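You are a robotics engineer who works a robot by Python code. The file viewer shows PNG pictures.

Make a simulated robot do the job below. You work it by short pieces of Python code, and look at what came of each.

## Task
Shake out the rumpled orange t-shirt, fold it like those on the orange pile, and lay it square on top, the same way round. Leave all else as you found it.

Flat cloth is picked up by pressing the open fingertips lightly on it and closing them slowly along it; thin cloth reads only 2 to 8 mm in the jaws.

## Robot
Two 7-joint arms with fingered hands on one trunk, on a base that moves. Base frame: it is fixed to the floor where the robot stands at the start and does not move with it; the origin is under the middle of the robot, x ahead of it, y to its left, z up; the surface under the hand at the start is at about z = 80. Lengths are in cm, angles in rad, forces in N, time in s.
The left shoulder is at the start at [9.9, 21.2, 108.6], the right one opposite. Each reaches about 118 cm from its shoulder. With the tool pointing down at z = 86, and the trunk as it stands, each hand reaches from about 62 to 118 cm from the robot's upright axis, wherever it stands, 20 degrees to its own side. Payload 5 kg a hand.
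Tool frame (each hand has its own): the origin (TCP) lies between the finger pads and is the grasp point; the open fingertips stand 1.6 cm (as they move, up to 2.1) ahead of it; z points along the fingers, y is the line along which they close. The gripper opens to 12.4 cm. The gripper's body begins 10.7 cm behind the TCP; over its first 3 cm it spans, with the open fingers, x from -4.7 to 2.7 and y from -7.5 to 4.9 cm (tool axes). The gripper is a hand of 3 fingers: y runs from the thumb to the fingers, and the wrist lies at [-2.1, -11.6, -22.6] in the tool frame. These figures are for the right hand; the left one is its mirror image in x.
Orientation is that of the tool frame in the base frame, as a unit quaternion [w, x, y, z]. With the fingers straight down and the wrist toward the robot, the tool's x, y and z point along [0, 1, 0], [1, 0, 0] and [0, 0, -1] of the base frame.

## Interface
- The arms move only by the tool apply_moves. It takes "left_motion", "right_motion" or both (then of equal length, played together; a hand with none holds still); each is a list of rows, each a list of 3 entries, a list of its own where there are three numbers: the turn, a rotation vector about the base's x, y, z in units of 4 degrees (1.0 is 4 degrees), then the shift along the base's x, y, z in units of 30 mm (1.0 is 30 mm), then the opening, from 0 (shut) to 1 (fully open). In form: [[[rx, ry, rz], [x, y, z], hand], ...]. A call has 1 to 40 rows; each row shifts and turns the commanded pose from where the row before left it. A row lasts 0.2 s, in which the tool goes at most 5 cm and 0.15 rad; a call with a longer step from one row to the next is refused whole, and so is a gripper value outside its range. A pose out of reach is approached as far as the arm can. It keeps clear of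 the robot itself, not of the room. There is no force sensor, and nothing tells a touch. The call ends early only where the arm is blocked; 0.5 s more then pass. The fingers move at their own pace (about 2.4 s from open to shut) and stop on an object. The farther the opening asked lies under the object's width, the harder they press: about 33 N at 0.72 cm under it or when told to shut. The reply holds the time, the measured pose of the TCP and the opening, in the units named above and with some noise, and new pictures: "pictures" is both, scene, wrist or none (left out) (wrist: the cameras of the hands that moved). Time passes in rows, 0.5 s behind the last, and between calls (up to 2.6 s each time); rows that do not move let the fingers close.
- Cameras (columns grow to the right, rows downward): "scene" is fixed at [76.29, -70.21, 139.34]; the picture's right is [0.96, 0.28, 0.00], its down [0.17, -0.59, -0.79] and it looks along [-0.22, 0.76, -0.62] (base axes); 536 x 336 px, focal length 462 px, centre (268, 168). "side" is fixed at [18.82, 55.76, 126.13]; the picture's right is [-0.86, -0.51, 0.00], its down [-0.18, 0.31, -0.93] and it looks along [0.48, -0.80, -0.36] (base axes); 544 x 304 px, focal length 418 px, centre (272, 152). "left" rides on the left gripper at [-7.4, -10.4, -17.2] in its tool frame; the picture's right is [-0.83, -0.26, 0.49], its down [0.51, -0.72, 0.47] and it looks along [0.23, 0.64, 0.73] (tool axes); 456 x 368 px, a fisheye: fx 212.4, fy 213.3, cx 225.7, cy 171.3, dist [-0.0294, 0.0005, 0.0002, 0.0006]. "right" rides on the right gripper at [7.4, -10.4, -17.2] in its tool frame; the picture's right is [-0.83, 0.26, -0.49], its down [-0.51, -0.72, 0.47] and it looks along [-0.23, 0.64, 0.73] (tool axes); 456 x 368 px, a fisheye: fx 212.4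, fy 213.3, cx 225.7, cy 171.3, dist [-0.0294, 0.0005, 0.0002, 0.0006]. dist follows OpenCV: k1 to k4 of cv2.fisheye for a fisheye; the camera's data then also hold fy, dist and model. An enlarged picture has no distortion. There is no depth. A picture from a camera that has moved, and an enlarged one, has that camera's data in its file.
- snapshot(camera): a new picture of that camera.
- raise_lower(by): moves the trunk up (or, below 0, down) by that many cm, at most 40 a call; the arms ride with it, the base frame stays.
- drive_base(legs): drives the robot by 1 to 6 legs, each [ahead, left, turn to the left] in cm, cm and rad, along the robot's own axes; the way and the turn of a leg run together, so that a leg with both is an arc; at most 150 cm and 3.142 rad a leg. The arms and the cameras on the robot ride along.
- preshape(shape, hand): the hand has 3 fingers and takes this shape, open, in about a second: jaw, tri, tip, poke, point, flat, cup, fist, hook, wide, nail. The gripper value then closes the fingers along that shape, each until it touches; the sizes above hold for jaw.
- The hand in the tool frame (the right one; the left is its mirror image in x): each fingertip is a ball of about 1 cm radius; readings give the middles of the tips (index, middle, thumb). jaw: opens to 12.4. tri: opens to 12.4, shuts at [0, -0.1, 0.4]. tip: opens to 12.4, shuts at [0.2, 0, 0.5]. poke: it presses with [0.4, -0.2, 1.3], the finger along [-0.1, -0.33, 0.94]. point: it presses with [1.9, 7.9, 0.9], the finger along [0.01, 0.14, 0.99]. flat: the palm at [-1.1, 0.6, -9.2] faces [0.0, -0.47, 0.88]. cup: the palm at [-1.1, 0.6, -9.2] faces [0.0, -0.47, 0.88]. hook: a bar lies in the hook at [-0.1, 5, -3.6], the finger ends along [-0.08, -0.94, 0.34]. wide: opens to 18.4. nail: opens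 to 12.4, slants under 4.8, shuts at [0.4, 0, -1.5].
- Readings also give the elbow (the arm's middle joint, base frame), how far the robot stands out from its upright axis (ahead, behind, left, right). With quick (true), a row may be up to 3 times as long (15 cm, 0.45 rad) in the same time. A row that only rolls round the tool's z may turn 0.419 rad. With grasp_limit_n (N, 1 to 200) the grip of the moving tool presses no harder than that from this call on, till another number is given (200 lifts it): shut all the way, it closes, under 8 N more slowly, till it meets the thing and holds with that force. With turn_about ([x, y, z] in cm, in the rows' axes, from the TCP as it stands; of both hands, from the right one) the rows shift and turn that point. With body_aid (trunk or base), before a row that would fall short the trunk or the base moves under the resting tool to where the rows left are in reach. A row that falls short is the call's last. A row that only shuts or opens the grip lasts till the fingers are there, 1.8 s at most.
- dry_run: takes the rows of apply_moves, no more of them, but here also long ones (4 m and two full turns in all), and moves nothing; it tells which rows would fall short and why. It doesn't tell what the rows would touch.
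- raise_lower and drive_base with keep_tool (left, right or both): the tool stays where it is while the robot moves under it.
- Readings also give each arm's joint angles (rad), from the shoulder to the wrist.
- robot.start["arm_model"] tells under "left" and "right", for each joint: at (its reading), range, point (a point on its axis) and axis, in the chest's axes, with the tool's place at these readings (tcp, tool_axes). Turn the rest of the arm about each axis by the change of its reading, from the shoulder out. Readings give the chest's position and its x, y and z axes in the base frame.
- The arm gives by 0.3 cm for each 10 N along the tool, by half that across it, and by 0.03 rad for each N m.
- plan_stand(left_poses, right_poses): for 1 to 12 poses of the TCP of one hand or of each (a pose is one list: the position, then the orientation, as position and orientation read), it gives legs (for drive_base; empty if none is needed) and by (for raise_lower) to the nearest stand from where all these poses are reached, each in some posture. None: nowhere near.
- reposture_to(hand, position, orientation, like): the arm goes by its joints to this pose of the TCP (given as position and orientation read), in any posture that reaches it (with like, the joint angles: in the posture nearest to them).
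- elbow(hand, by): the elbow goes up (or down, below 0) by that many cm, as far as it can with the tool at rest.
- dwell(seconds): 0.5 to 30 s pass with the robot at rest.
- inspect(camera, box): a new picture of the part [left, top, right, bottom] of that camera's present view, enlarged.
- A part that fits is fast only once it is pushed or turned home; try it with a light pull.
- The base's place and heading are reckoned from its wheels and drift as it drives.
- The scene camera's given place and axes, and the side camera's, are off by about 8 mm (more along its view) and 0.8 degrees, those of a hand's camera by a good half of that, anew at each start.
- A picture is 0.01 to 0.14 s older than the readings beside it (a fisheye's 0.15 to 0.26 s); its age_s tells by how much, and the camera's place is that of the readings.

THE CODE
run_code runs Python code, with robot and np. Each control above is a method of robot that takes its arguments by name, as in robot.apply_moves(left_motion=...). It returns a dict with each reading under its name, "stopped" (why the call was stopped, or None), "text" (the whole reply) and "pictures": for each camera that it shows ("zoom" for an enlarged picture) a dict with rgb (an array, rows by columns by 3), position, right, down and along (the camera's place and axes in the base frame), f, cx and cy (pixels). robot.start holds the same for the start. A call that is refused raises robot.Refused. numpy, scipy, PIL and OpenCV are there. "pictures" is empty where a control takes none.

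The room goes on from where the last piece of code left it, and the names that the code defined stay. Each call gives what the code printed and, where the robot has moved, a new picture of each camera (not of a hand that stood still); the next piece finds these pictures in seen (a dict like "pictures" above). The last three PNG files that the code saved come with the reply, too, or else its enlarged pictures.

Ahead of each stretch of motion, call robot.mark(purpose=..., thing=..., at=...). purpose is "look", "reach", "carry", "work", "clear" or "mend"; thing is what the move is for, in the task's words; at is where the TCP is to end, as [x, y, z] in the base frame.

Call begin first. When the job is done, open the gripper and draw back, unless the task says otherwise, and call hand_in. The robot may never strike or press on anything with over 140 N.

Request:
begin()

```text
The code runs in /workdir/runs/start0.
t: 0.0
left_position: [64.56, 27.17, 96.31]
left_orientation: [0.0, 0.707, 0.708, 0.0]
left_finger_gap: 12.35
left_shape: jaw
left_fingertips: [[-0.89, 7.08, 0.4], [1.67, 7.1, 0.55], [0.05, -7.16, 0.24]]
left_joint angles: [1.398, 0.768, -0.251, 2.281, 0.88, -2.009, 0.707]
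left_elbow: [36.82, 53.65, 85.97]
right_position: [69.52, -39.22, 94.36]
right_orientation: [0.0, 0.707, 0.707, 0.0]
right_finger_gap: 12.36
right_shape: jaw
right_fingertips: [[0.89, 7.13, 0.36], [-1.64, 7.16, 0.55], [0.0, -7.14, 0.19]]
right_joint angles: [1.422, 1.19, -0.443, 2.084, -2.039, 1.522, -2.505]
right_elbow: [26.01, -65.0, 97.46]
trunk travel left (down, up): [-27.5, 28.8]
robot x, y, heading: [-0.2, -0.27, 0.002]
stands out: [79.0, 29.7, 63.2, 74.4]
chest position: [8.28, 0.07, 109.86]
chest axes: [[0.8074, 0.0, -0.59], [0.0, 1.0, 0.0], [0.59, 0.0, 0.8074]]
at 0 s; pictures: scene, right, left, side
```

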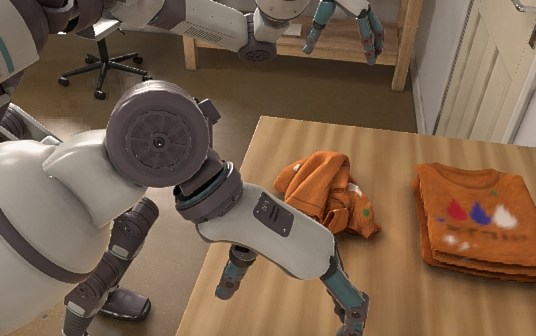

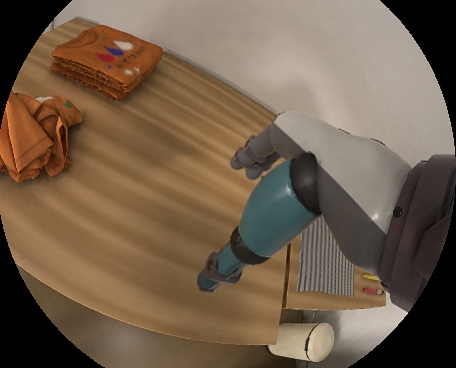

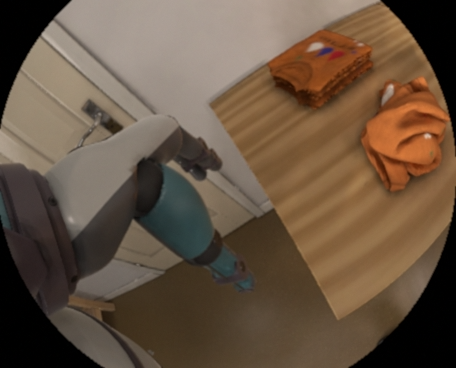

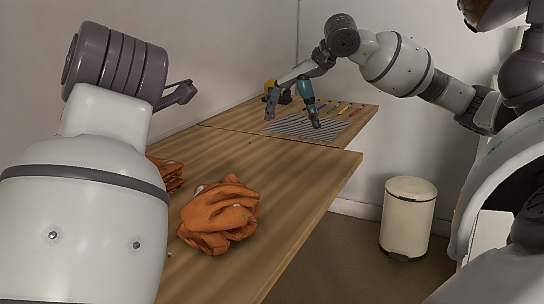

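```python
import os, json
from PIL import Image
print(robot.start.keys())
print(robot.start['text'])
print({k:(v if k!='rgb' else v.shape) for k,v in robot.start['pictures']['scene'].items()})
print({k:(v if k!='rgb' else v.shape) for k,v in robot.start['pictures']['left'].items()})
print(robot.start['arm_model'])
z1=robot.inspect(camera='scene', box=[400,150,536,290])
z2=robot.inspect(camera='scene', box=[260,135,400,255])
z3=robot.inspect(camera='right', box=[40,15,175,110])
print(z1['text'])
print({k:(v if k!='rgb' else v.shape) for k,v in z1['pictures']['zoom'].items()})
```

```text
dict_keys(['stopped', 'text', 't', 'left_position', 'left_orientation', 'left_finger_gap', 'left_shape', 'left_fingertips', 'left_joint angles', 'left_elbow', 'right_position', 'right_orientation', 'right_finger_gap', 'right_shape', 'right_fingertips', 'right_joint angles', 'right_elbow', 'trunk travel left (down, up)', 'robot x, y, heading', 'stands out', 'chest position', 'chest axes', 'pictures', 'arm_model'])
t: 0.0
left_position: [64.56, 27.17, 96.31]
left_orientation: [0.0, 0.707, 0.708, 0.0]
left_finger_gap: 12.35
left_shape: jaw
left_fingertips: [[-0.89, 7.08, 0.4], [1.67, 7.1, 0.55], [0.05, -7.16, 0.24]]
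left_joint angles: [1.398, 0.768, -0.251, 2.281, 0.88, -2.009, 0.707]
left_elbow: [36.82, 53.65, 85.97]
right_position: [69.52, -39.22, 94.36]
right_orientation: [0.0, 0.707, 0.707, 0.0]
right_finger_gap: 12.36
right_shape: jaw
right_fingertips: [[0.89, 7.13, 0.36], [-1.64, 7.16, 0.55], [0.0, -7.14, 0.19]]
right_joint angles: [1.422, 1.19, -0.443, 2.084, -2.039, 1.522, -2.505]
right_elbow: [26.01, -65.0, 97.46]
trunk travel left (down, up): [-27.5, 28.8]
robot x, y, heading: [-0.2, -0.27, 0.002]
stands out: [79.0, 29.7, 63.2, 74.4]
chest position: [8.28, 0.07, 109.86]
chest axes: [[0.8074, 0.0, -0.59], [0.0, 1.0, 0.0], [0.59, 0.0, 0.8074]]
{'position': array([ 76.29, -70.21, 139.34]), 'right': array([0.9598, 0.2805, 0.    ]), 'down': array([ 0.1731, -0.5924, -0.7868]), 'along': array([-0.2207,  0.7552, -0.6172]), 'f': 461.6, 'cx': 268.0, 'cy': 168.0, 'age_s': 0.109, 'rgb': (336, 536, 3)}
{'position': array([ 54.18,  19.65, 113.56]), 'right': array([-0.2616, -0.8302, -0.4922]), 'down': array([-0.7213,  0.507 , -0.472 ]), 'along': array([ 0.6413,  0.2315, -0.7315]), 'f': 212.4, 'cx': 225.7, 'cy': 171.3, 'fy': 213.3, 'dist': array([-0.0294,  0.0005,  0.0002,  0.0006]), 'model': 'fisheye', 'age_s': 0.234, 'rgb': (368, 456, 3)}
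{'left': {'at': [1.39766, 0.76742, -0.2522, 2.28062, 0.87895, -2.00852, 0.70756], 'range': [[-1.15192, 2.96706], [-0.40143, 2.56563], [-2.56563, 2.56563], [0.03491, 2.51327], [-2.86234, 2.86234], [-2.00713, 2.00713], [-3.00197, 3.00197]], 'point': [[2.0, 12.79, 0.0], [2.0, 21.17, 0.0], [12.18, 31.14, -1.78], [37.13, 53.74, -2.61], [36.94, 46.89, 10.26], [30.75, 29.22, 33.73], [36.01, 29.22, 32.14]], 'axis': [[0.0, -1.0, 0.0], [0.1722, 0.0, 0.9851], [-0.709, -0.6943, 0.124], [0.6193, -0.697, -0.3615], [0.2061, 0.5886, -0.7817], [-0.1884, -0.7601, -0.622], [-0.957, -0.0001, 0.2899]], 'slides': [False, False, False, False, False, False, False], 'tcp': [53.4, 27.09, 22.35], 'tool_axes': [[-0.0001, 1.0, -0.0002], [0.8075, 0.0002, 0.5898], [0.5898, -0.0001, -0.8075]]}, 'right': {'at': [1.42262, 1.18979, -0.44401, 2.08357, -2.03837, 1.52193, -2.50367], 'range': [[-1.15192, 2.96706], [-0.40143, 2.56563], [-2.56563, 2.56563], [0.03491, 2.51327], [-2.86234, 2.86234], [-2.00713, 2.00713], [-3.00197, 3.00197]], 'point': [[2.0, -12.8, 0.0], [2.0, -21.17, 0.0], [7.28, -34.5, -0.79], [21.49, -65.01, 0.37], [27.52, -59.23, 12.32], [35.91, -41.37, 34.96], [41.17, -41.38, 33.37]], 'axis': [[0.0, -1.0, 0.0], [-0.1476, 0.0, -0.9891], [0.3678, -0.9283, -0.0549], [-0.7657, -0.3358, 0.5485], [0.2793, 0.5946, 0.7539], [-0.172, 0.8035, -0.57], [0.9572, -0.0004, -0.2894]], 'slides': [False, False, False, False, False, False, False], 'tcp': [58.56, -39.25, 23.59], 'tool_axes': [[0.0004, 1.0, 0.0], [0.8072, -0.0004, 0.5903], [0.5903, -0.0002, -0.8072]]}}
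2.40 times; it has an f, cx and cy of its own
{'position': array([ 76.29, -70.21, 139.34]), 'right': array([0.9598, 0.2805, 0.    ]), 'down': array([ 0.1731, -0.5924, -0.7868]), 'along': array([-0.2207,  0.7552, -0.6172]), 'f': 1107.8, 'cx': -107.2, 'cy': 43.2, 'age_s': 0.109, 'rgb': (336, 536, 3)}
at 0 s; pictures: 002_zoom.png, 003_zoom.png, 004_zoom.png
```

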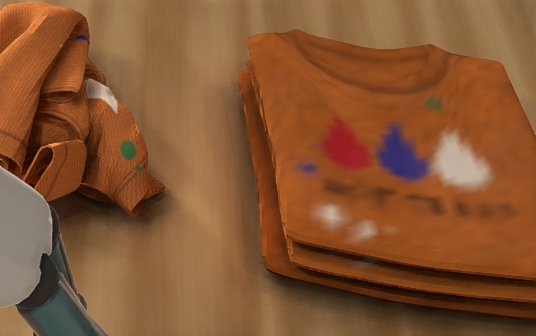

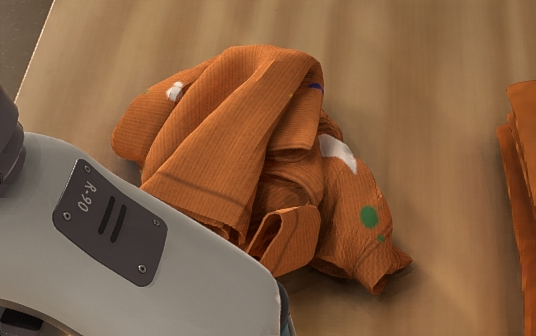

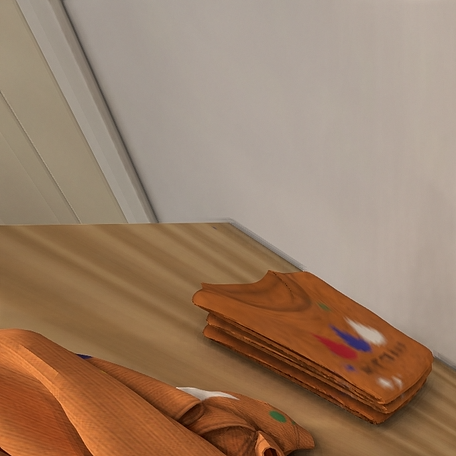

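```python
import cv2
from scipy.spatial.transform import Rotation as Rot
np.set_printoptions(precision=2, suppress=True, linewidth=160)
def ray(p,u,v):
    if p.get('model')=='fisheye':
        K=np.array([[p['f'],0,p['cx']],[0,p['fy'],p['cy']],[0,0,1.]])
        x=(u-p['cx'])/p['f']; y=(v-p['cy'])/p['fy']
        td=np.hypot(x,y); th=td; k=p['dist']
        for i in range(20):
            th=td/(1+k[0]*th**2+k[1]*th**4+k[2]*th**6+k[3]*th**8)
        s=np.sin(th)/max(td,1e-9)
        d=p['right']*x*s+p['down']*y*s+p['along']*np.cos(th)
    else:
        d=p['right']*(u-p['cx'])/p['f']+p['down']*(v-p['cy'])/p.get('fy',p['f'])+p['along']
    return np.array(p['position'],float), d/np.linalg.norm(d)
def onz(p,u,v,z=80.):
    o,d=ray(p,u,v); return o+d*(z-o[2])/d[2]
def proj(p,P):
    P=np.asarray(P,float)-p['position']
    x=P@p['right']; y=P@p['down']; z=P@p['along']
    if p.get('model')=='fisheye':
        r=np.hypot(x,y); th=np.arctan2(r,z); k=p['dist']
        td=th*(1+k[0]*th**2+k[1]*th**4+k[2]*th**6+k[3]*th**8)
        s=td/np.maximum(r,1e-9)
        return np.stack([p['cx']+p['f']*x*s,p['cy']+p['fy']*y*s],-1)
    z=np.where(z>1e-3,z,1e-3)
    return np.stack([p['cx']+p['f']*x/z,p['cy']+p.get('fy',p['f'])*y/z],-1)
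def tri(*obs):
    A=np.zeros((3,3));b=np.zeros(3);rs=[]
    for p,u,v in obs:
        o,d=ray(p,u,v);M=np.eye(3)-np.outer(d,d);A+=M;b+=M@o;rs.append((o,M))
    X=np.linalg.solve(A,b)
    return X,[round(float(np.linalg.norm(M@(X-o))),2) for o,M in rs]
def topview(p,z=80.,xr=(35,125),yr=(-70,50),s=7,grid=True):
    # up = +x, left = +y
    xs=np.arange(xr[1],xr[0],-1/s); ys=np.arange(yr[1],yr[0],-1/s)
    X,Y=np.meshgrid(xs,ys,indexing='ij')
    uv=proj(p,np.stack([X,Y,np.full_like(X,z)],-1)).astype(np.float32)
    im=cv2.remap(np.ascontiguousarray(p['rgb']),uv[...,0],uv[...,1],cv2.INTER_CUBIC)
    if grid:
        ov=im.copy()
        for x in range(int(np.ceil(xr[0]/10)*10),int(xr[1])+1,10):
            r=int((xr[1]-x)*s); cv2.line(ov,(0,r),(im.shape[1],r),(0,255,255),1)
        for y in range(int(np.ceil(yr[0]/10)*10),int(yr[1])+1,10):
            c=int((yr[1]-y)*s); cv2.line(ov,(c,0),(c,im.shape[0]),(0,255,255),1)
        im=cv2.addWeighted(im,0.75,ov,0.25,0)
        for x in range(int(np.ceil(xr[0]/10)*10),int(xr[1])+1,10):
            r=int((xr[1]-x)*s); cv2.putText(im,str(x),(2,r-2),0,0.4,(255,255,0),1)
        for y in range(int(np.ceil(yr[0]/10)*10),int(yr[1])+1,10):
            c=int((yr[1]-y)*s); cv2.putText(im,str(y),(c+2,12),0,0.4,(255,255,0),1)
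    return im
def save(im,name): Image.fromarray(im).save(name)
S0=robot.start['pictures']
for c in ['scene','left','right']:
    save(topview(S0[c],80,(30,130),(-90,50),6),f'top_{c}.png')
```

```text
at 0 s; pictures: top_scene.png, top_left.png, top_right.png
```

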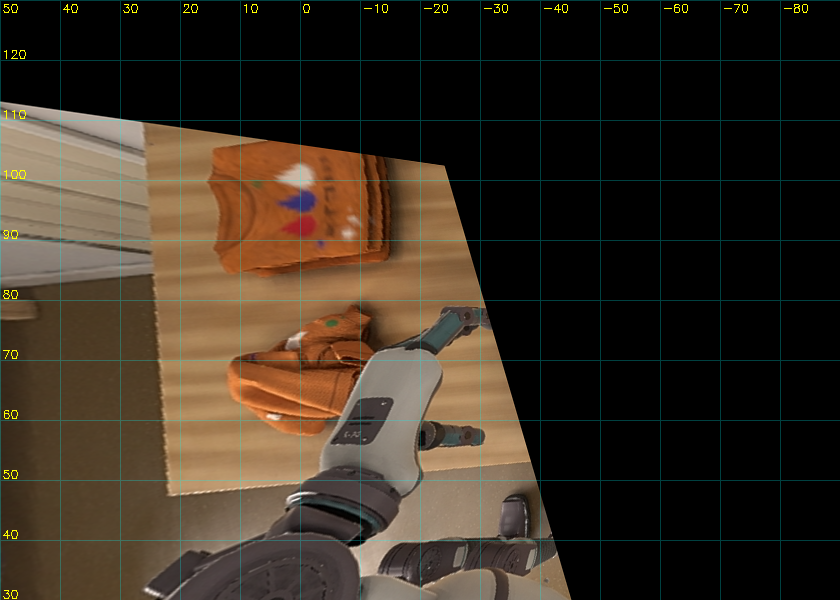

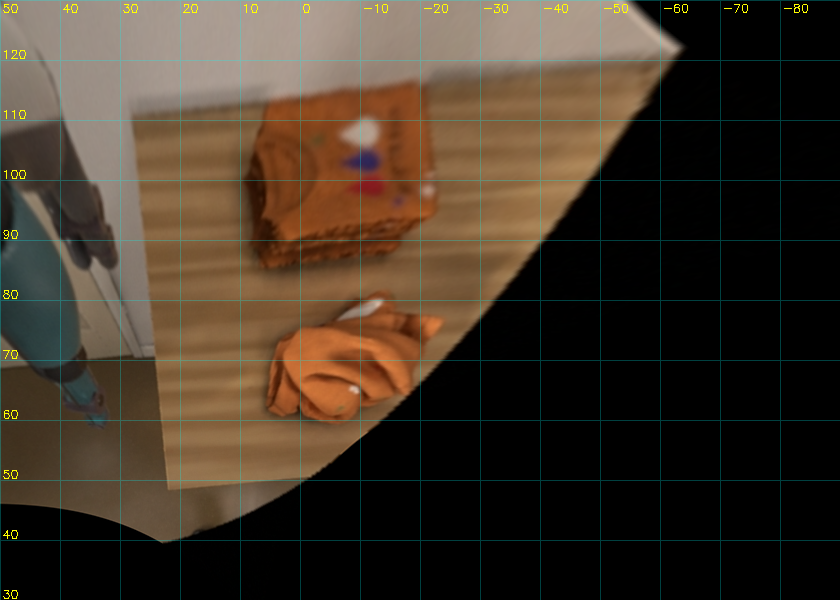

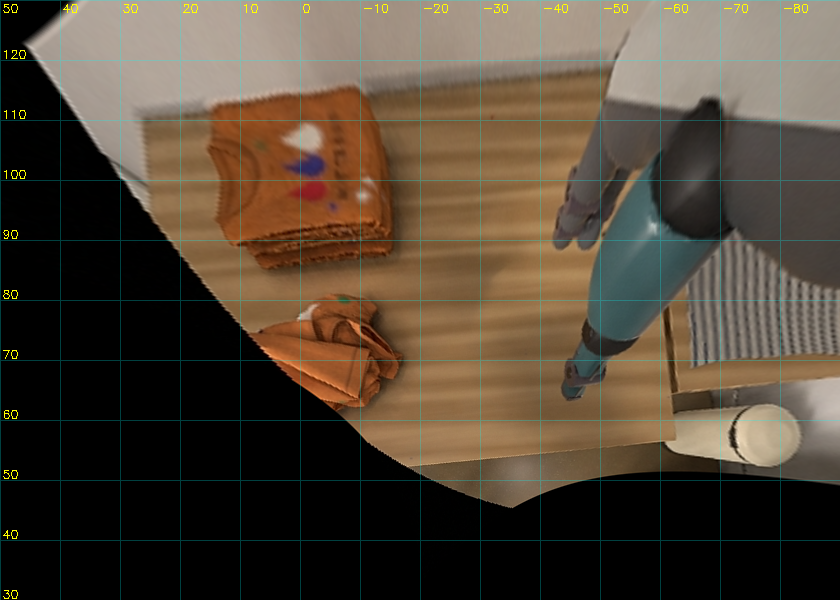

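```python
def zoom(cam,box,name=None,scale=1):
    r=robot.inspect(camera=cam,box=[int(b) for b in box]); p=r['pictures']['zoom']
    if name:
        im=p['rgb']
        if scale!=1: im=cv2.resize(im,None,fx=scale,fy=scale,interpolation=cv2.INTER_CUBIC)
        save(im,name)
    return p
zl=zoom('left',[262,20,382,115],'a.png',2)
zr=zoom('right',[62,15,172,105],'b.png',2)
zs=zoom('scene',[405,150,536,290],'c.png',2)
```

```text
at 0 s; pictures: a.png, b.png, c.png
```

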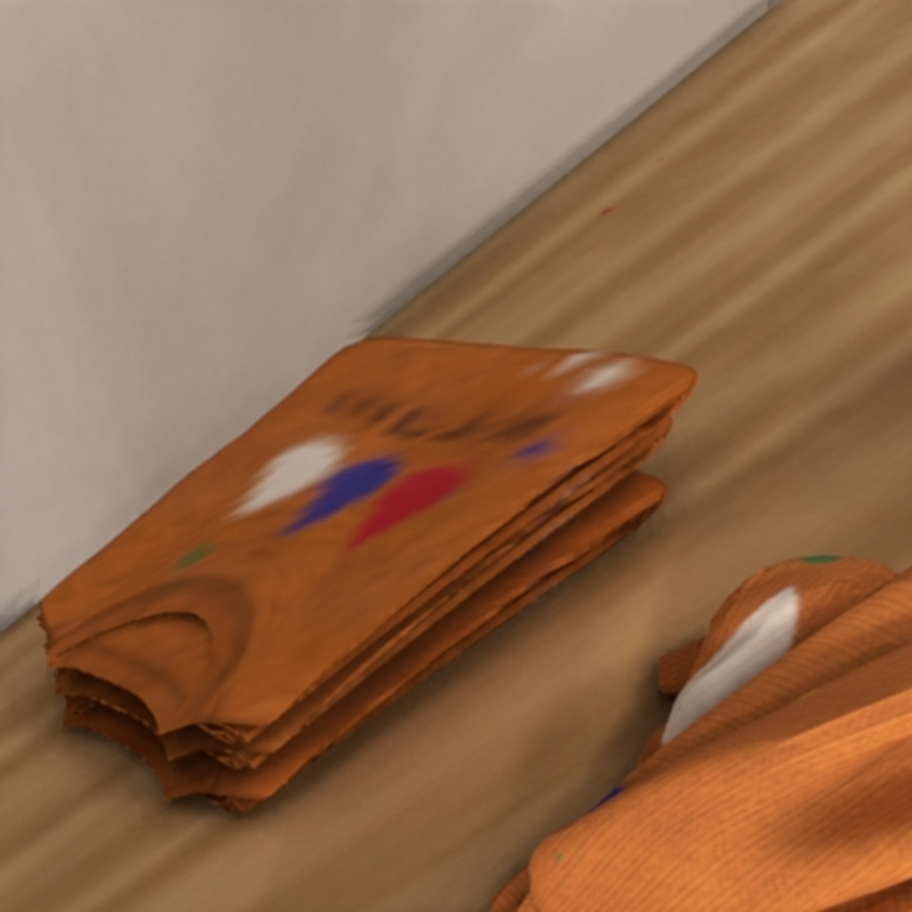

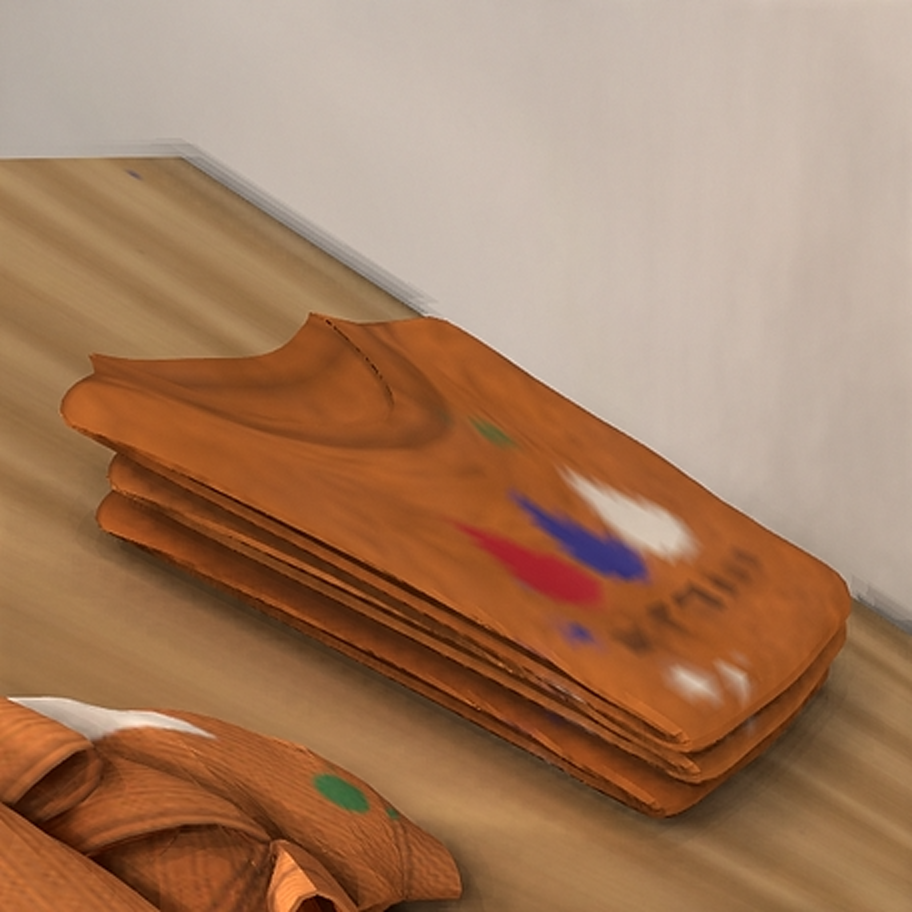

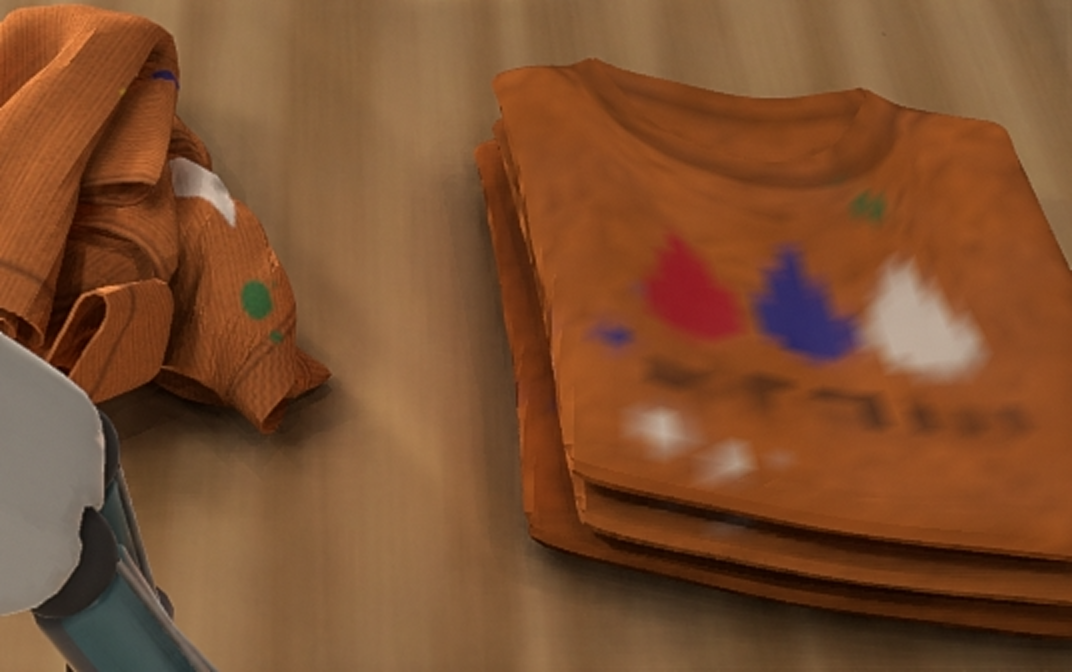

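```python
h=lambda p,u,v:(p,u/2,v/2)
pts={
'collarNear':[h(zl,163,733),h(zr,92,354),h(zs,592,58)],
'collarFar':[h(zl,50,664),h(zr,311,313),h(zs,864,88)],
'green':[h(zl,195,555),h(zr,490,432),h(zs,868,207)],
'bluespot':[h(zl,535,450),h(zr,577,632),h(zs,612,334)],
'redtip':[h(zl,350,547),h(zr,447,520),h(zs,675,232)],
'nearBottomCorner':[h(zl,696,375),h(zr,690,748),h(zs,575,470)],
'farBottomCorner':[h(zl,355,340),h(zr,850,592)],
'farTopCorner':[h(zl,42,603),h(zr,440,319),h(zs,1002,124)],
'nearTopCorner':[h(zl,262,728),h(zr,62,408),h(zs,497,76)],
'lowNearBottom':[h(zl,665,492),h(zr,665,814),h(zs,530,538)],
'lowNearTop':[h(zl,248,808),h(zr,97,520),h(zs,476,150)],
}
for k,v in pts.items(): print(k,*tri(*v))
print('table corner', tri((S0['left'],338,319),(S0['scene'],261,116)))
print('table far corner', tri((S0['left'],210,103),h(zr,185,157)))
print('table right corner', tri((S0['right'],278,345),(S0['side'],363,152)))
for c,u,v in [('left',338,319),('scene',261,116),('left',210,103),('right',278,345),('side',363,152)]: print(c,onz(S0[c],u,v))
zl2=zoom('left',[350,70,456,200],'a.png',2)
zr2=zoom('right',[0,80,100,195],'b.png',2)
zd2=zoom('side',[165,165,275,265],'c.png',2)
```

```text
collarNear [88.11  7.79 84.55] [0.23, 0.4, 0.42]
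collarFar [98.56  9.1  84.42] [0.24, 0.31, 0.33]
green [97.8   0.43 85.22] [0.29, 0.29, 0.36]
bluespot [ 88.58 -10.13  85.88] [0.3, 0.38, 0.42]
redtip [90.76 -3.32 85.37] [0.24, 0.21, 0.26]
nearBottomCorner [ 87.57 -15.96  85.04] [0.42, 0.26, 0.37]
farBottomCorner [106.47 -13.88  84.88] [0.27, 0.27]
farTopCorner [103.27   7.16  85.11] [0.25, 0.39, 0.37]
nearTopCorner [84.41  4.98 84.92] [0.21, 0.45, 0.44]
lowNearBottom [ 87.11 -15.32  80.86] [0.43, 0.3, 0.51]
lowNearTop [84.62  5.99 80.44] [0.38, 0.49, 0.66]
table corner (array([48.04, 21.86, 79.81]), [0.43, 0.43])
table far corner (array([111.67,  27.71,  79.3 ]), [0.07, 0.07])
table right corner (array([ 56.84, -63.35,  79.66]), [0.36, 0.36])
left [48.5  21.93 80.  ]
scene [47.69 21.59 80.  ]
left [110.62  27.56  80.  ]
right [ 56.58 -63.35  80.  ]
side [ 56.68 -61.89  80.  ]
at 0 s; pictures: a.png, b.png, c.png
```

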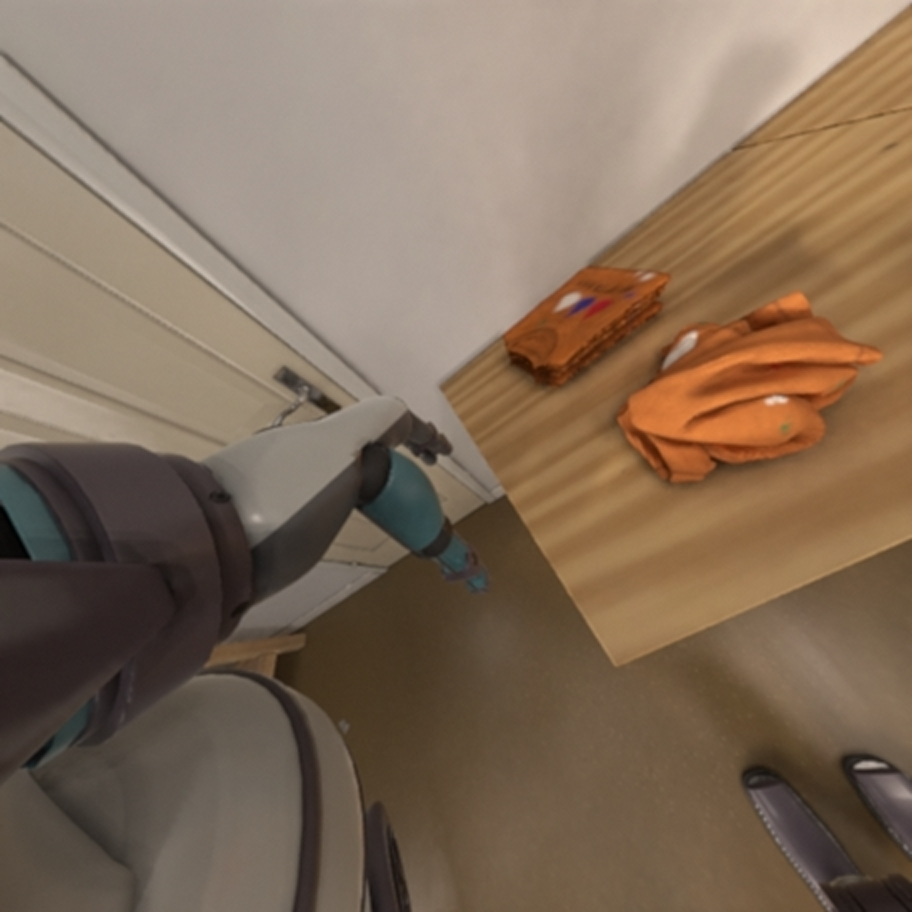

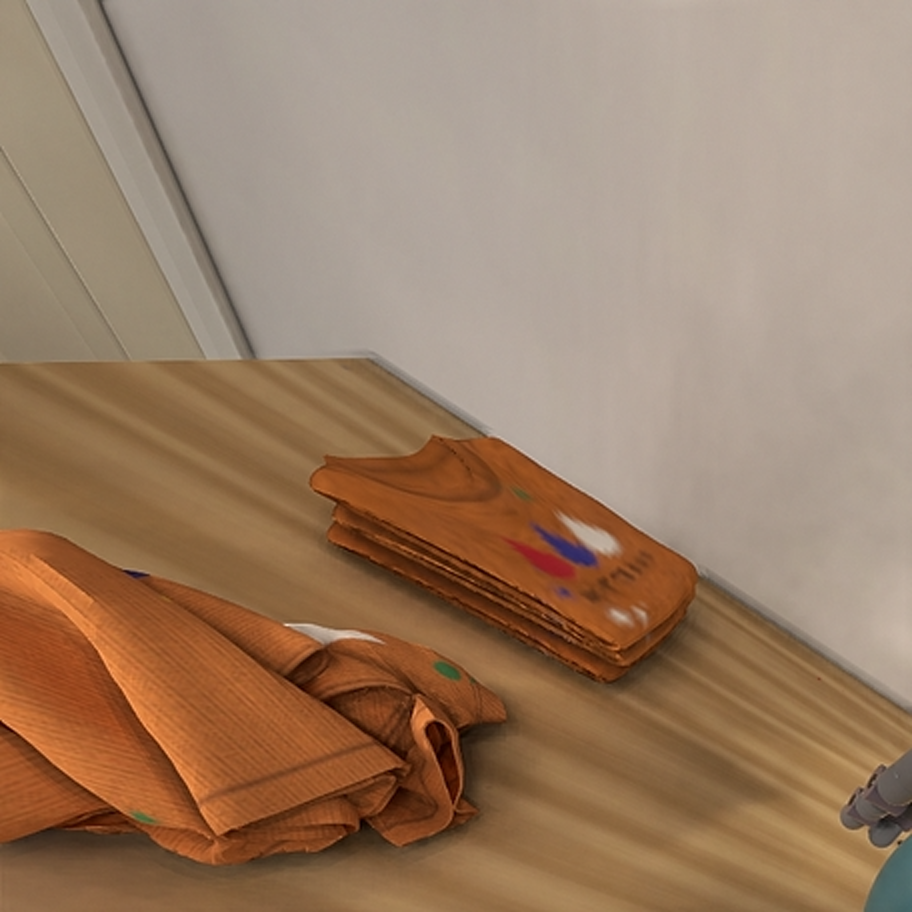

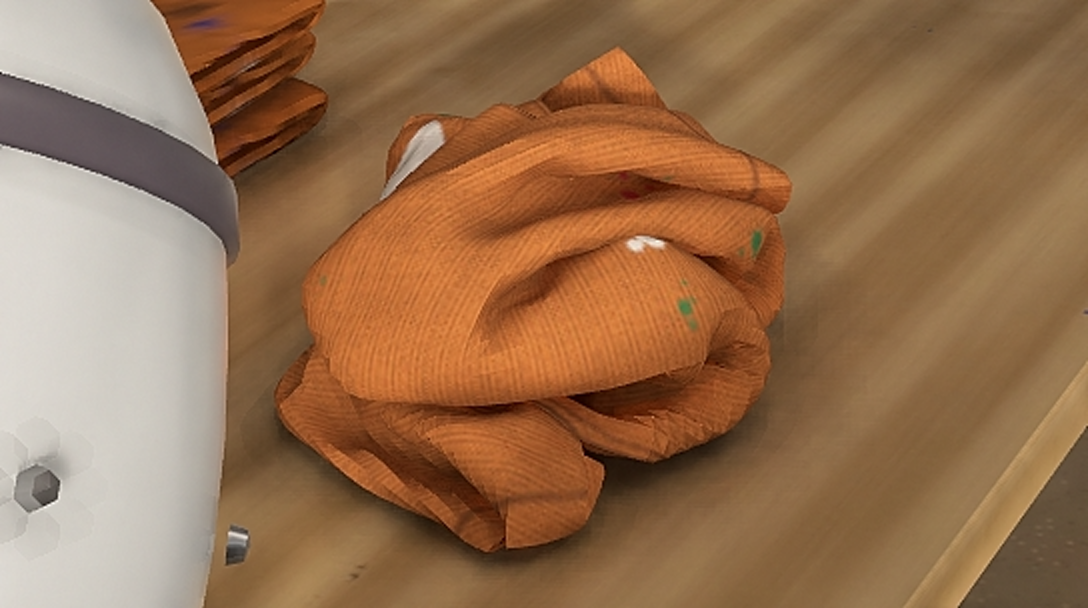

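```python
def zoomP(cam,P,half,name=None,scale=2,pic=None):
    p=pic or robot.snapshot(camera=cam)['pictures'][cam]
    u,v=proj(p,P); H,W=p['rgb'].shape[:2]
    hw=half*W/max(W,H) if cam in('scene','side') else half; hh=half*H/max(W,H) if cam in('scene','side') else half
    box=[max(0,u-hw),max(0,v-hh),min(W,u+hw),min(H,v+hh)]
    return zoom(cam,box,name,scale)
za=zoom('scene',[285,145,390,245],'a.png',2)
zb=zoom('right',[10,100,85,180],'b.png',2)
zc=zoom('left',[365,90,440,180],'c.png',2)
```

```text
at 0 s; pictures: a.png, b.png, c.png
```

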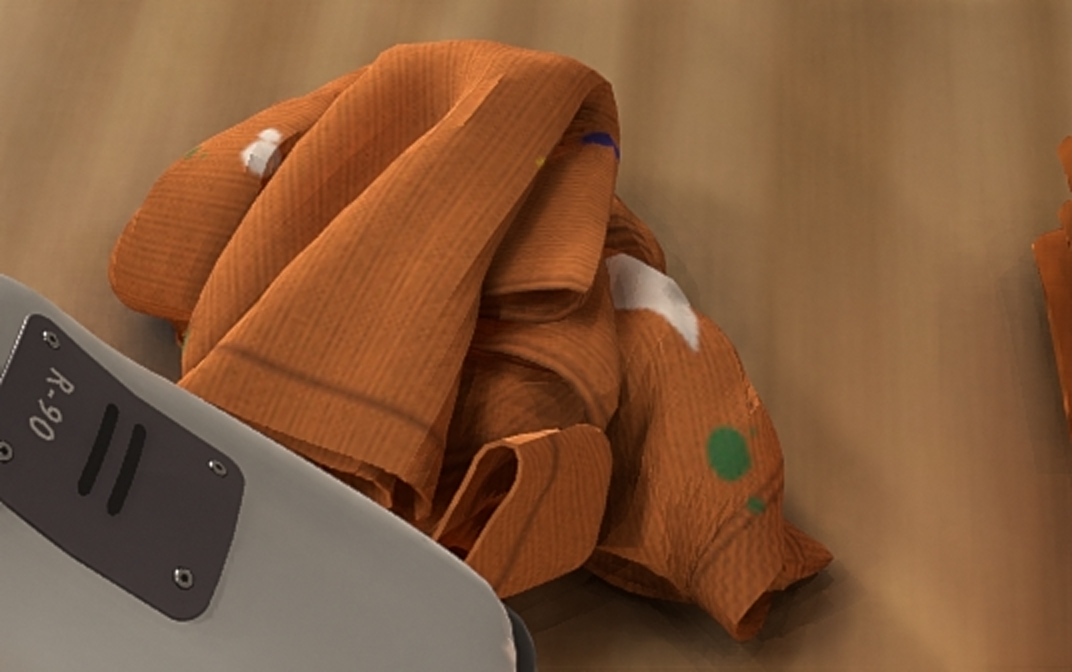

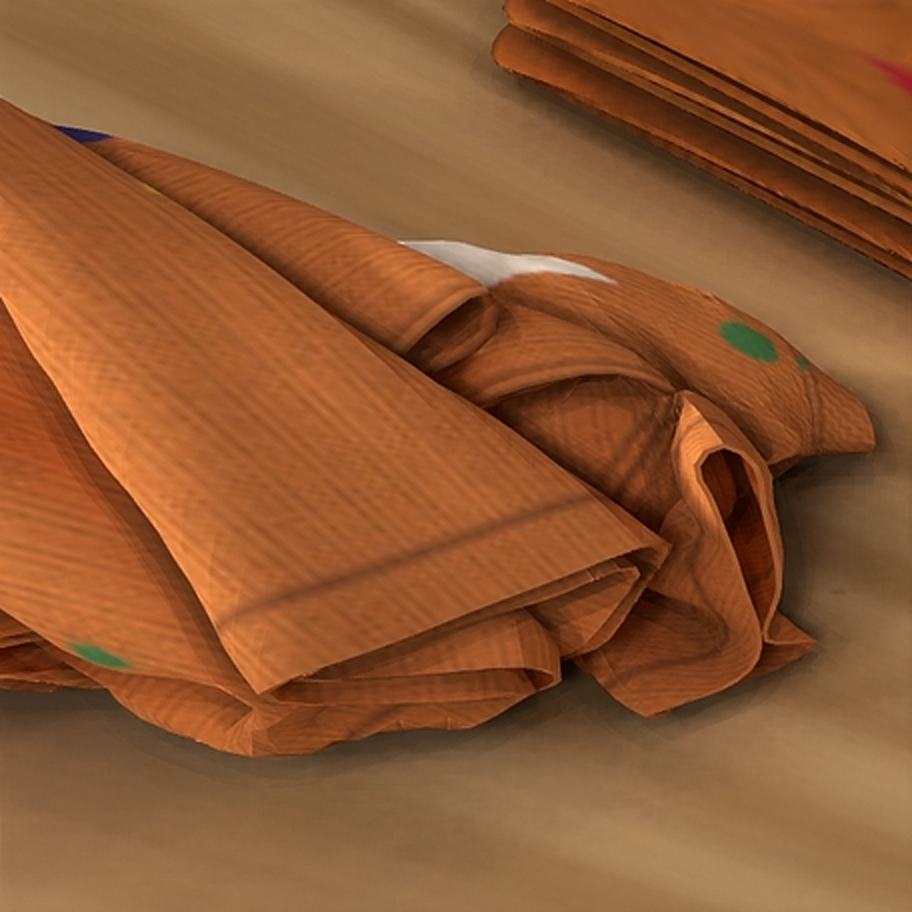

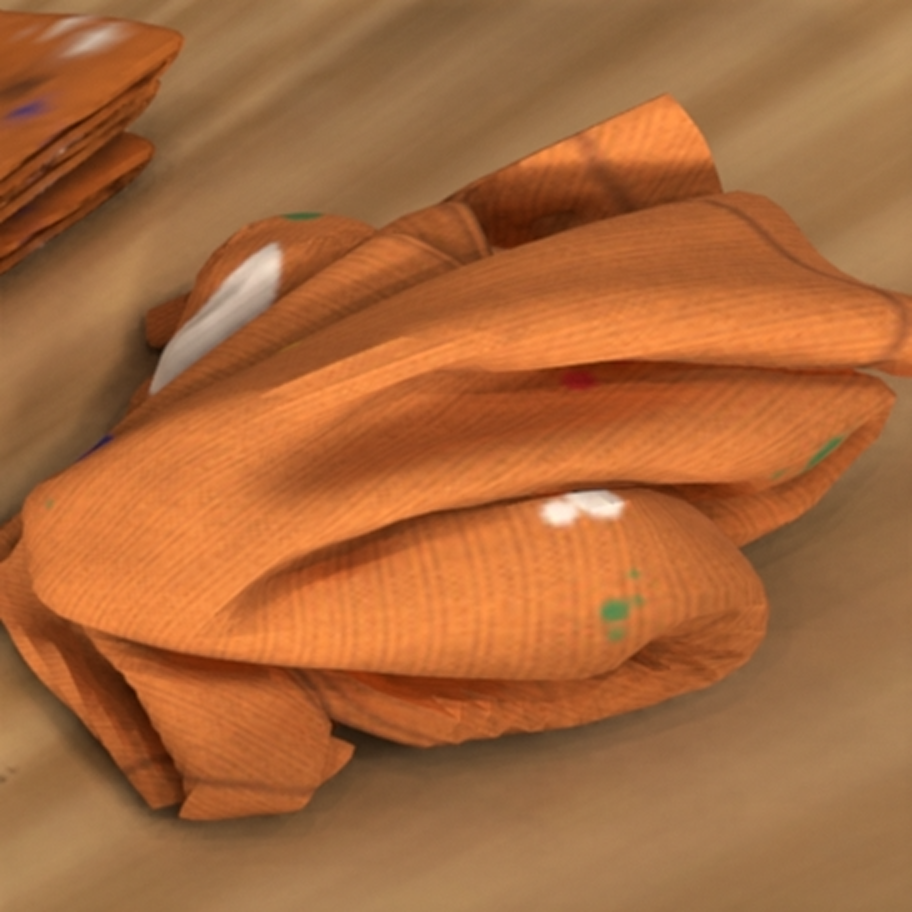

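```python
pts={
'A':[h(zb,260,692),h(zl2,881,355),h(zd2,791,190)],
'A2':[h(zb,260,692),h(zl2,881,355)],
'A_stitch':[h(zb,220,625),h(za,222,345),h(zd2,755,180)],
'hemfold':[h(zb,668,545),h(za,425,520)],
'hemfold_stitch':[h(zb,598,497),h(za,435,425),h(zc,712,196)],
'tube top':[h(zb,688,395),h(za,595,425),h(zc,668,95),h(zd2,618,47)],
'far sleeve':[h(zb,872,447),h(za,830,560)],
'near left':[h(zc,182,818),h(zd2,505,548)],
'white':[h(zc,580,508),h(zd2,645,243),h(za,262,152)],
'green':[h(zb,750,342),h(za,729,453),h(zc,303,215)],
'yellow':[h(zb,150,188),h(za,540,161)],
}
for k,v in pts.items(): print(k,*tri(*v))
import inspect as _i
print([m for m in dir(robot) if not m.startswith('_')])
```

```text
A [ 63.02 -12.86  84.53] [0.02, 0.1, 0.1]
A2 [ 63.06 -12.82  84.52] [0.05, 0.05]
A_stitch [ 63.48 -11.52  85.53] [0.43, 0.46, 0.15]
hemfold [ 69.49 -15.47  85.36] [0.14, 0.14]
hemfold_stitch [ 69.33 -13.44  86.  ] [0.47, 0.4, 0.25]
tube top [ 72.2  -14.16  87.69] [0.28, 0.94, 0.55, 0.69]
far sleeve [ 78.55 -12.73  82.13] [1.44, 1.44]
near left [61.43  5.79 81.01] [0.1, 0.1]
white [62.74 -3.72 86.48] [0.33, 0.17, 0.31]
green [ 76.71 -10.68  84.67] [0.39, 0.44, 0.25]
yellow [70.18 -5.36 88.71] [0.2, 0.2]
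['Refused', 'start']
at 0 s; pictures: none, as the robot has not moved
```

```python
sd=S0['side']
print('bin base',onz(sd,402,260,0),'wall/floor',onz(sd,330,212,0),onz(sd,445,236,0),'white',onz(sd,470,290,0))
print('2nd table corners',onz(sd,378,106,80),onz(sd,344,149,80),onz(sd,197,124,80))
save(cv2.resize(sd['rgb'],None,fx=2,fy=2,interpolation=cv2.INTER_CUBIC),'a.png')
save(topview(sd,80,(30,130),(-130,30),6),'b.png')
save(cv2.resize(S0['right']['rgb'],None,fx=2,fy=2,interpolation=cv2.INTER_CUBIC),'c.png')

def q2R(q): return Rot.from_quat([q[1],q[2],q[3],q[0]])
def R2q(R): q=R.as_quat(); return [float(q[3]),float(q[0]),float(q[1]),float(q[2])]
def Rzy(z,y):
    z=np.array(z,float); z/=np.linalg.norm(z); y=np.array(y,float); y-=z*(y@z); y/=np.linalg.norm(y)
    return Rot.from_matrix(np.stack([np.cross(y,z),y,z],1))
RD=Rzy([0,0,-1],[1,0,0])
def Rdown(yaw=0,tilt=0,roll=0):
    # yaw about base z (deg, +left); tilt: fingers swing forward; roll: fingers swing to the left
    return Rot.from_euler('z',yaw,degrees=True)*Rot.from_euler('x',roll,degrees=True)*Rot.from_euler('y',-tilt,degrees=True)*RD
ST={'last':robot.start}
CMD={}
def sync(r,hands=('left','right')):
    ST['last']=r
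    for hd in hands:
        g=CMD[hd][2] if hd in CMD else 1.0
        CMD[hd]=[np.array(r[hd+'_position'],float),q2R(r[hd+'_orientation']),g]
sync(robot.start)
from scipy.interpolate import PchipInterpolator
from scipy.spatial.transform import Slerp
def traj(hd,wps,ns,ease=True,start=None):
    # wps: list of (pos,R,g) (None keeps); ns rows per leg -> list of poses per row
    cur=start or CMD[hd]; K=[cur]
    for w in wps:
        K.append([K[-1][0] if w[0] is None else np.array(w[0],float), K[-1][1] if w[1] is None else w[1], K[-1][2] if w[2] is None else w[2]])
    T=np.concatenate([[0],np.cumsum(ns)]); t=np.arange(1,T[-1]+1)
    P=np.array([k[0] for k in K]); G=np.array([k[2] for k in K])
    if ease:
        Te=np.concatenate([[-1],T,[T[-1]+1]])
        pos=PchipInterpolator(Te,np.vstack([P[0],P,P[-1]]))(t)
    else:
        pos=np.stack([np.interp(t,T,P[:,i]) for i in range(3)],1)
    Rs=Slerp(T,Rot.concatenate([k[1] for k in K]))(t)
    g=np.interp(t,T,G)
    return [[pos[i],Rs[i],float(g[i])] for i in range(len(t))]
def rows_of(hd,poses,start=None):
    cur=start or CMD[hd]; out=[]
    for p in poses:
        rv=(p[1]*cur[1].inv()).as_rotvec()
        out.append([[float(x) for x in np.degrees(rv)/4],[float(x) for x in (p[0]-cur[0])/3],float(np.clip(p[2],0,1))]); cur=p
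    return out
def stat(rows): return round(max(np.linalg.norm(r[1]) for r in rows)*3,2), round(max(np.linalg.norm(r[0]) for r in rows)*np.radians(4),3)
def brief(r):
    print('t',r.get('t'),'stopped',r['stopped'])
    for hd in('left','right'):
        R=q2R(r[hd+'_orientation']).as_matrix()
        print(' ',hd,np.array(r[hd+'_position']),'z',R[:,2],'y',R[:,1],'gap',r[hd+'_finger_gap'],'q',np.array(r[hd+'_joint angles']),'elb',np.array(r[hd+'_elbow']))
def go(L=None,R=None,ns=None,dry=False,ease=True,poses=None,**kw):
    ps=poses or {}
    if L is not None: ps['left']=traj('left',L,ns,ease)
    if R is not None: ps['right']=traj('right',R,ns,ease)
    rows={hd:rows_of(hd,p) for hd,p in ps.items()}
    print({hd:(len(v),)+stat(v) for hd,v in rows.items()})
    args={hd+'_motion':v for hd,v in rows.items()}
    if dry:
        r=robot.dry_run(**args); print(r['text']); return r
    r=robot.apply_moves(**args,**kw)
    ST['last']=r
    for hd,p in ps.items():
        CMD[hd]=list(p[-1])
        e=np.linalg.norm(np.array(r[hd+'_position'])-p[-1][0])
        if r['stopped'] or e>1.5:
            print('!!',hd,'off by',round(e,2)); print(r['text']); CMD[hd][0]=np.array(r[hd+'_position'],float); CMD[hd][1]=q2R(r[hd+'_orientation'])
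    brief(r); return r
def snap(*cams):
    return {c:robot.snapshot(camera=c)['pictures'][c] for c in (cams or ('scene','side','left','right'))}
```

```text
bin base [  53.76 -129.73    0.  ] wall/floor [ 104.71 -156.48    0.  ] [  39.24 -164.3     0.  ] white [  21.32 -122.75    0.  ]
2nd table corners [  70.05 -118.79   80.  ] [ 62.7  -61.35  80.  ] [119.88 -58.08  80.  ]
at 0 s; pictures: a.png, b.png, c.png
```

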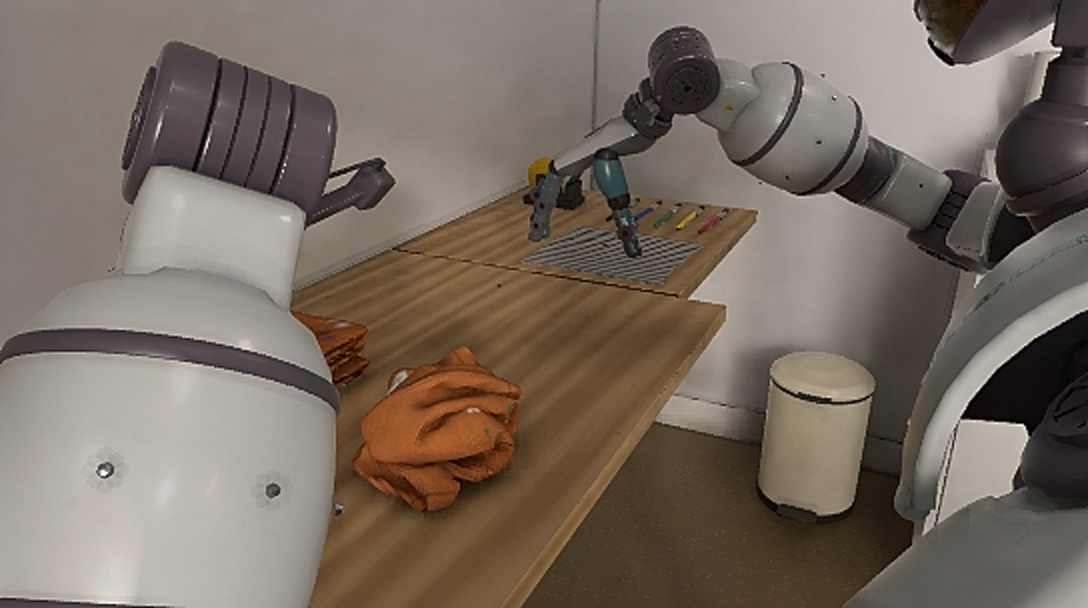

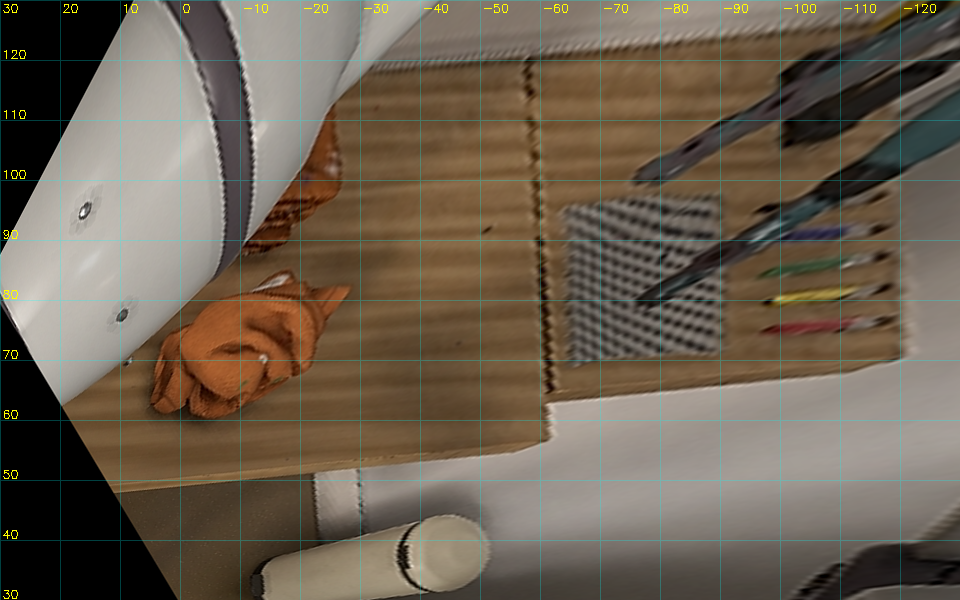

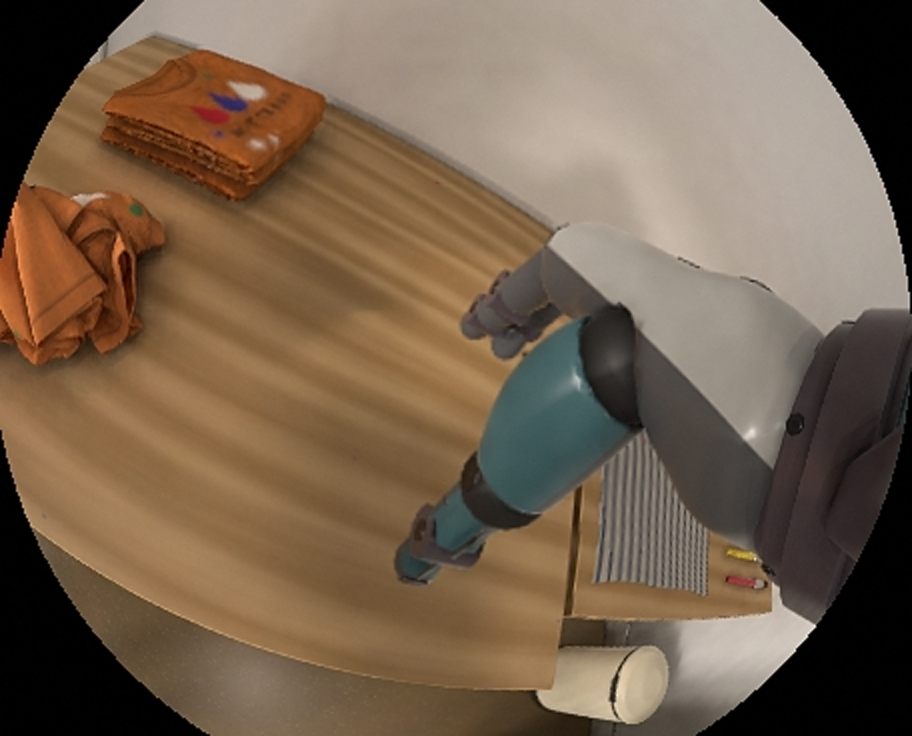

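```python
pts={
'notch':[h(zc,490,345),h(za,462,122),h(zd2,565,145)],
'red':[h(zc,580,380),h(zd2,632,192)],
'green2':[h(zc,825,450),h(zd2,757,240),h(zb,100,656)],
'ridge2 tip':[h(zc,890,395),h(zd2,778,216),h(zb,265,705)],
}
for k,v in pts.items(): print(k,*tri(*v))
# seam silhouette by epipolar matching of curves
def curve_tri(p1,c1,p2,c2):
    c2=np.array(c2,float)/2; t=np.linspace(0,len(c2)-1,400); cc=np.stack([np.interp(t,np.arange(len(c2)),c2[:,i]) for i in range(2)],1)
    for u,v in c1:
        best=min((tri((p1,u/2,v/2),(p2,a,b)) for a,b in cc),key=lambda x:x[1][0])
        print((u,v),*best)
curve_tri(za,[(222,345),(270,280),(330,220),(400,160),(462,122)],zd2,[(790,185),(740,172),(680,160),(620,150),(565,143),(500,160)])
curve_tri(zb,[(220,625),(160,520),(90,430),(20,320)],zc,[(905,320),(800,335),(700,335),(600,335),(490,345)])
zd3=zoom('side',[205,172,265,215],'a.png',2)
zc3=zoom('left',[400,100,450,160],'b.png',2)
```

```text
notch [67.23 -4.6  88.76] [0.33, 0.81, 0.56]
red [66.05 -7.26 85.98] [0.22, 0.22]
green2 [62.58 -9.97 83.73] [0.21, 0.21, 0.04]
ridge2 tip [ 63.11 -12.25  83.44] [0.26, 0.26, 0.15]
(222, 345) [ 63.18 -11.19  85.73] [0.0, 0.0]
(270, 280) [64.   -9.42 86.7 ] [0.0, 0.0]
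(330, 220) [65.16 -7.63 87.58] [0.01, 0.01]
(400, 160) [66.57 -5.67 88.42] [0.0, 0.0]
(462, 122) [67.87 -3.72 88.54] [0.0, 0.0]
(220, 625) [ 63.86 -11.8   85.36] [0.14, 0.14]
(160, 520) [64.94 -9.82 85.95] [0.0, 0.0]
(90, 430) [65.74 -8.24 86.72] [0.0, 0.0]
(20, 320) [66.86 -6.32 87.45] [0.0, 0.0]
at 0 s; pictures: a.png, b.png
```

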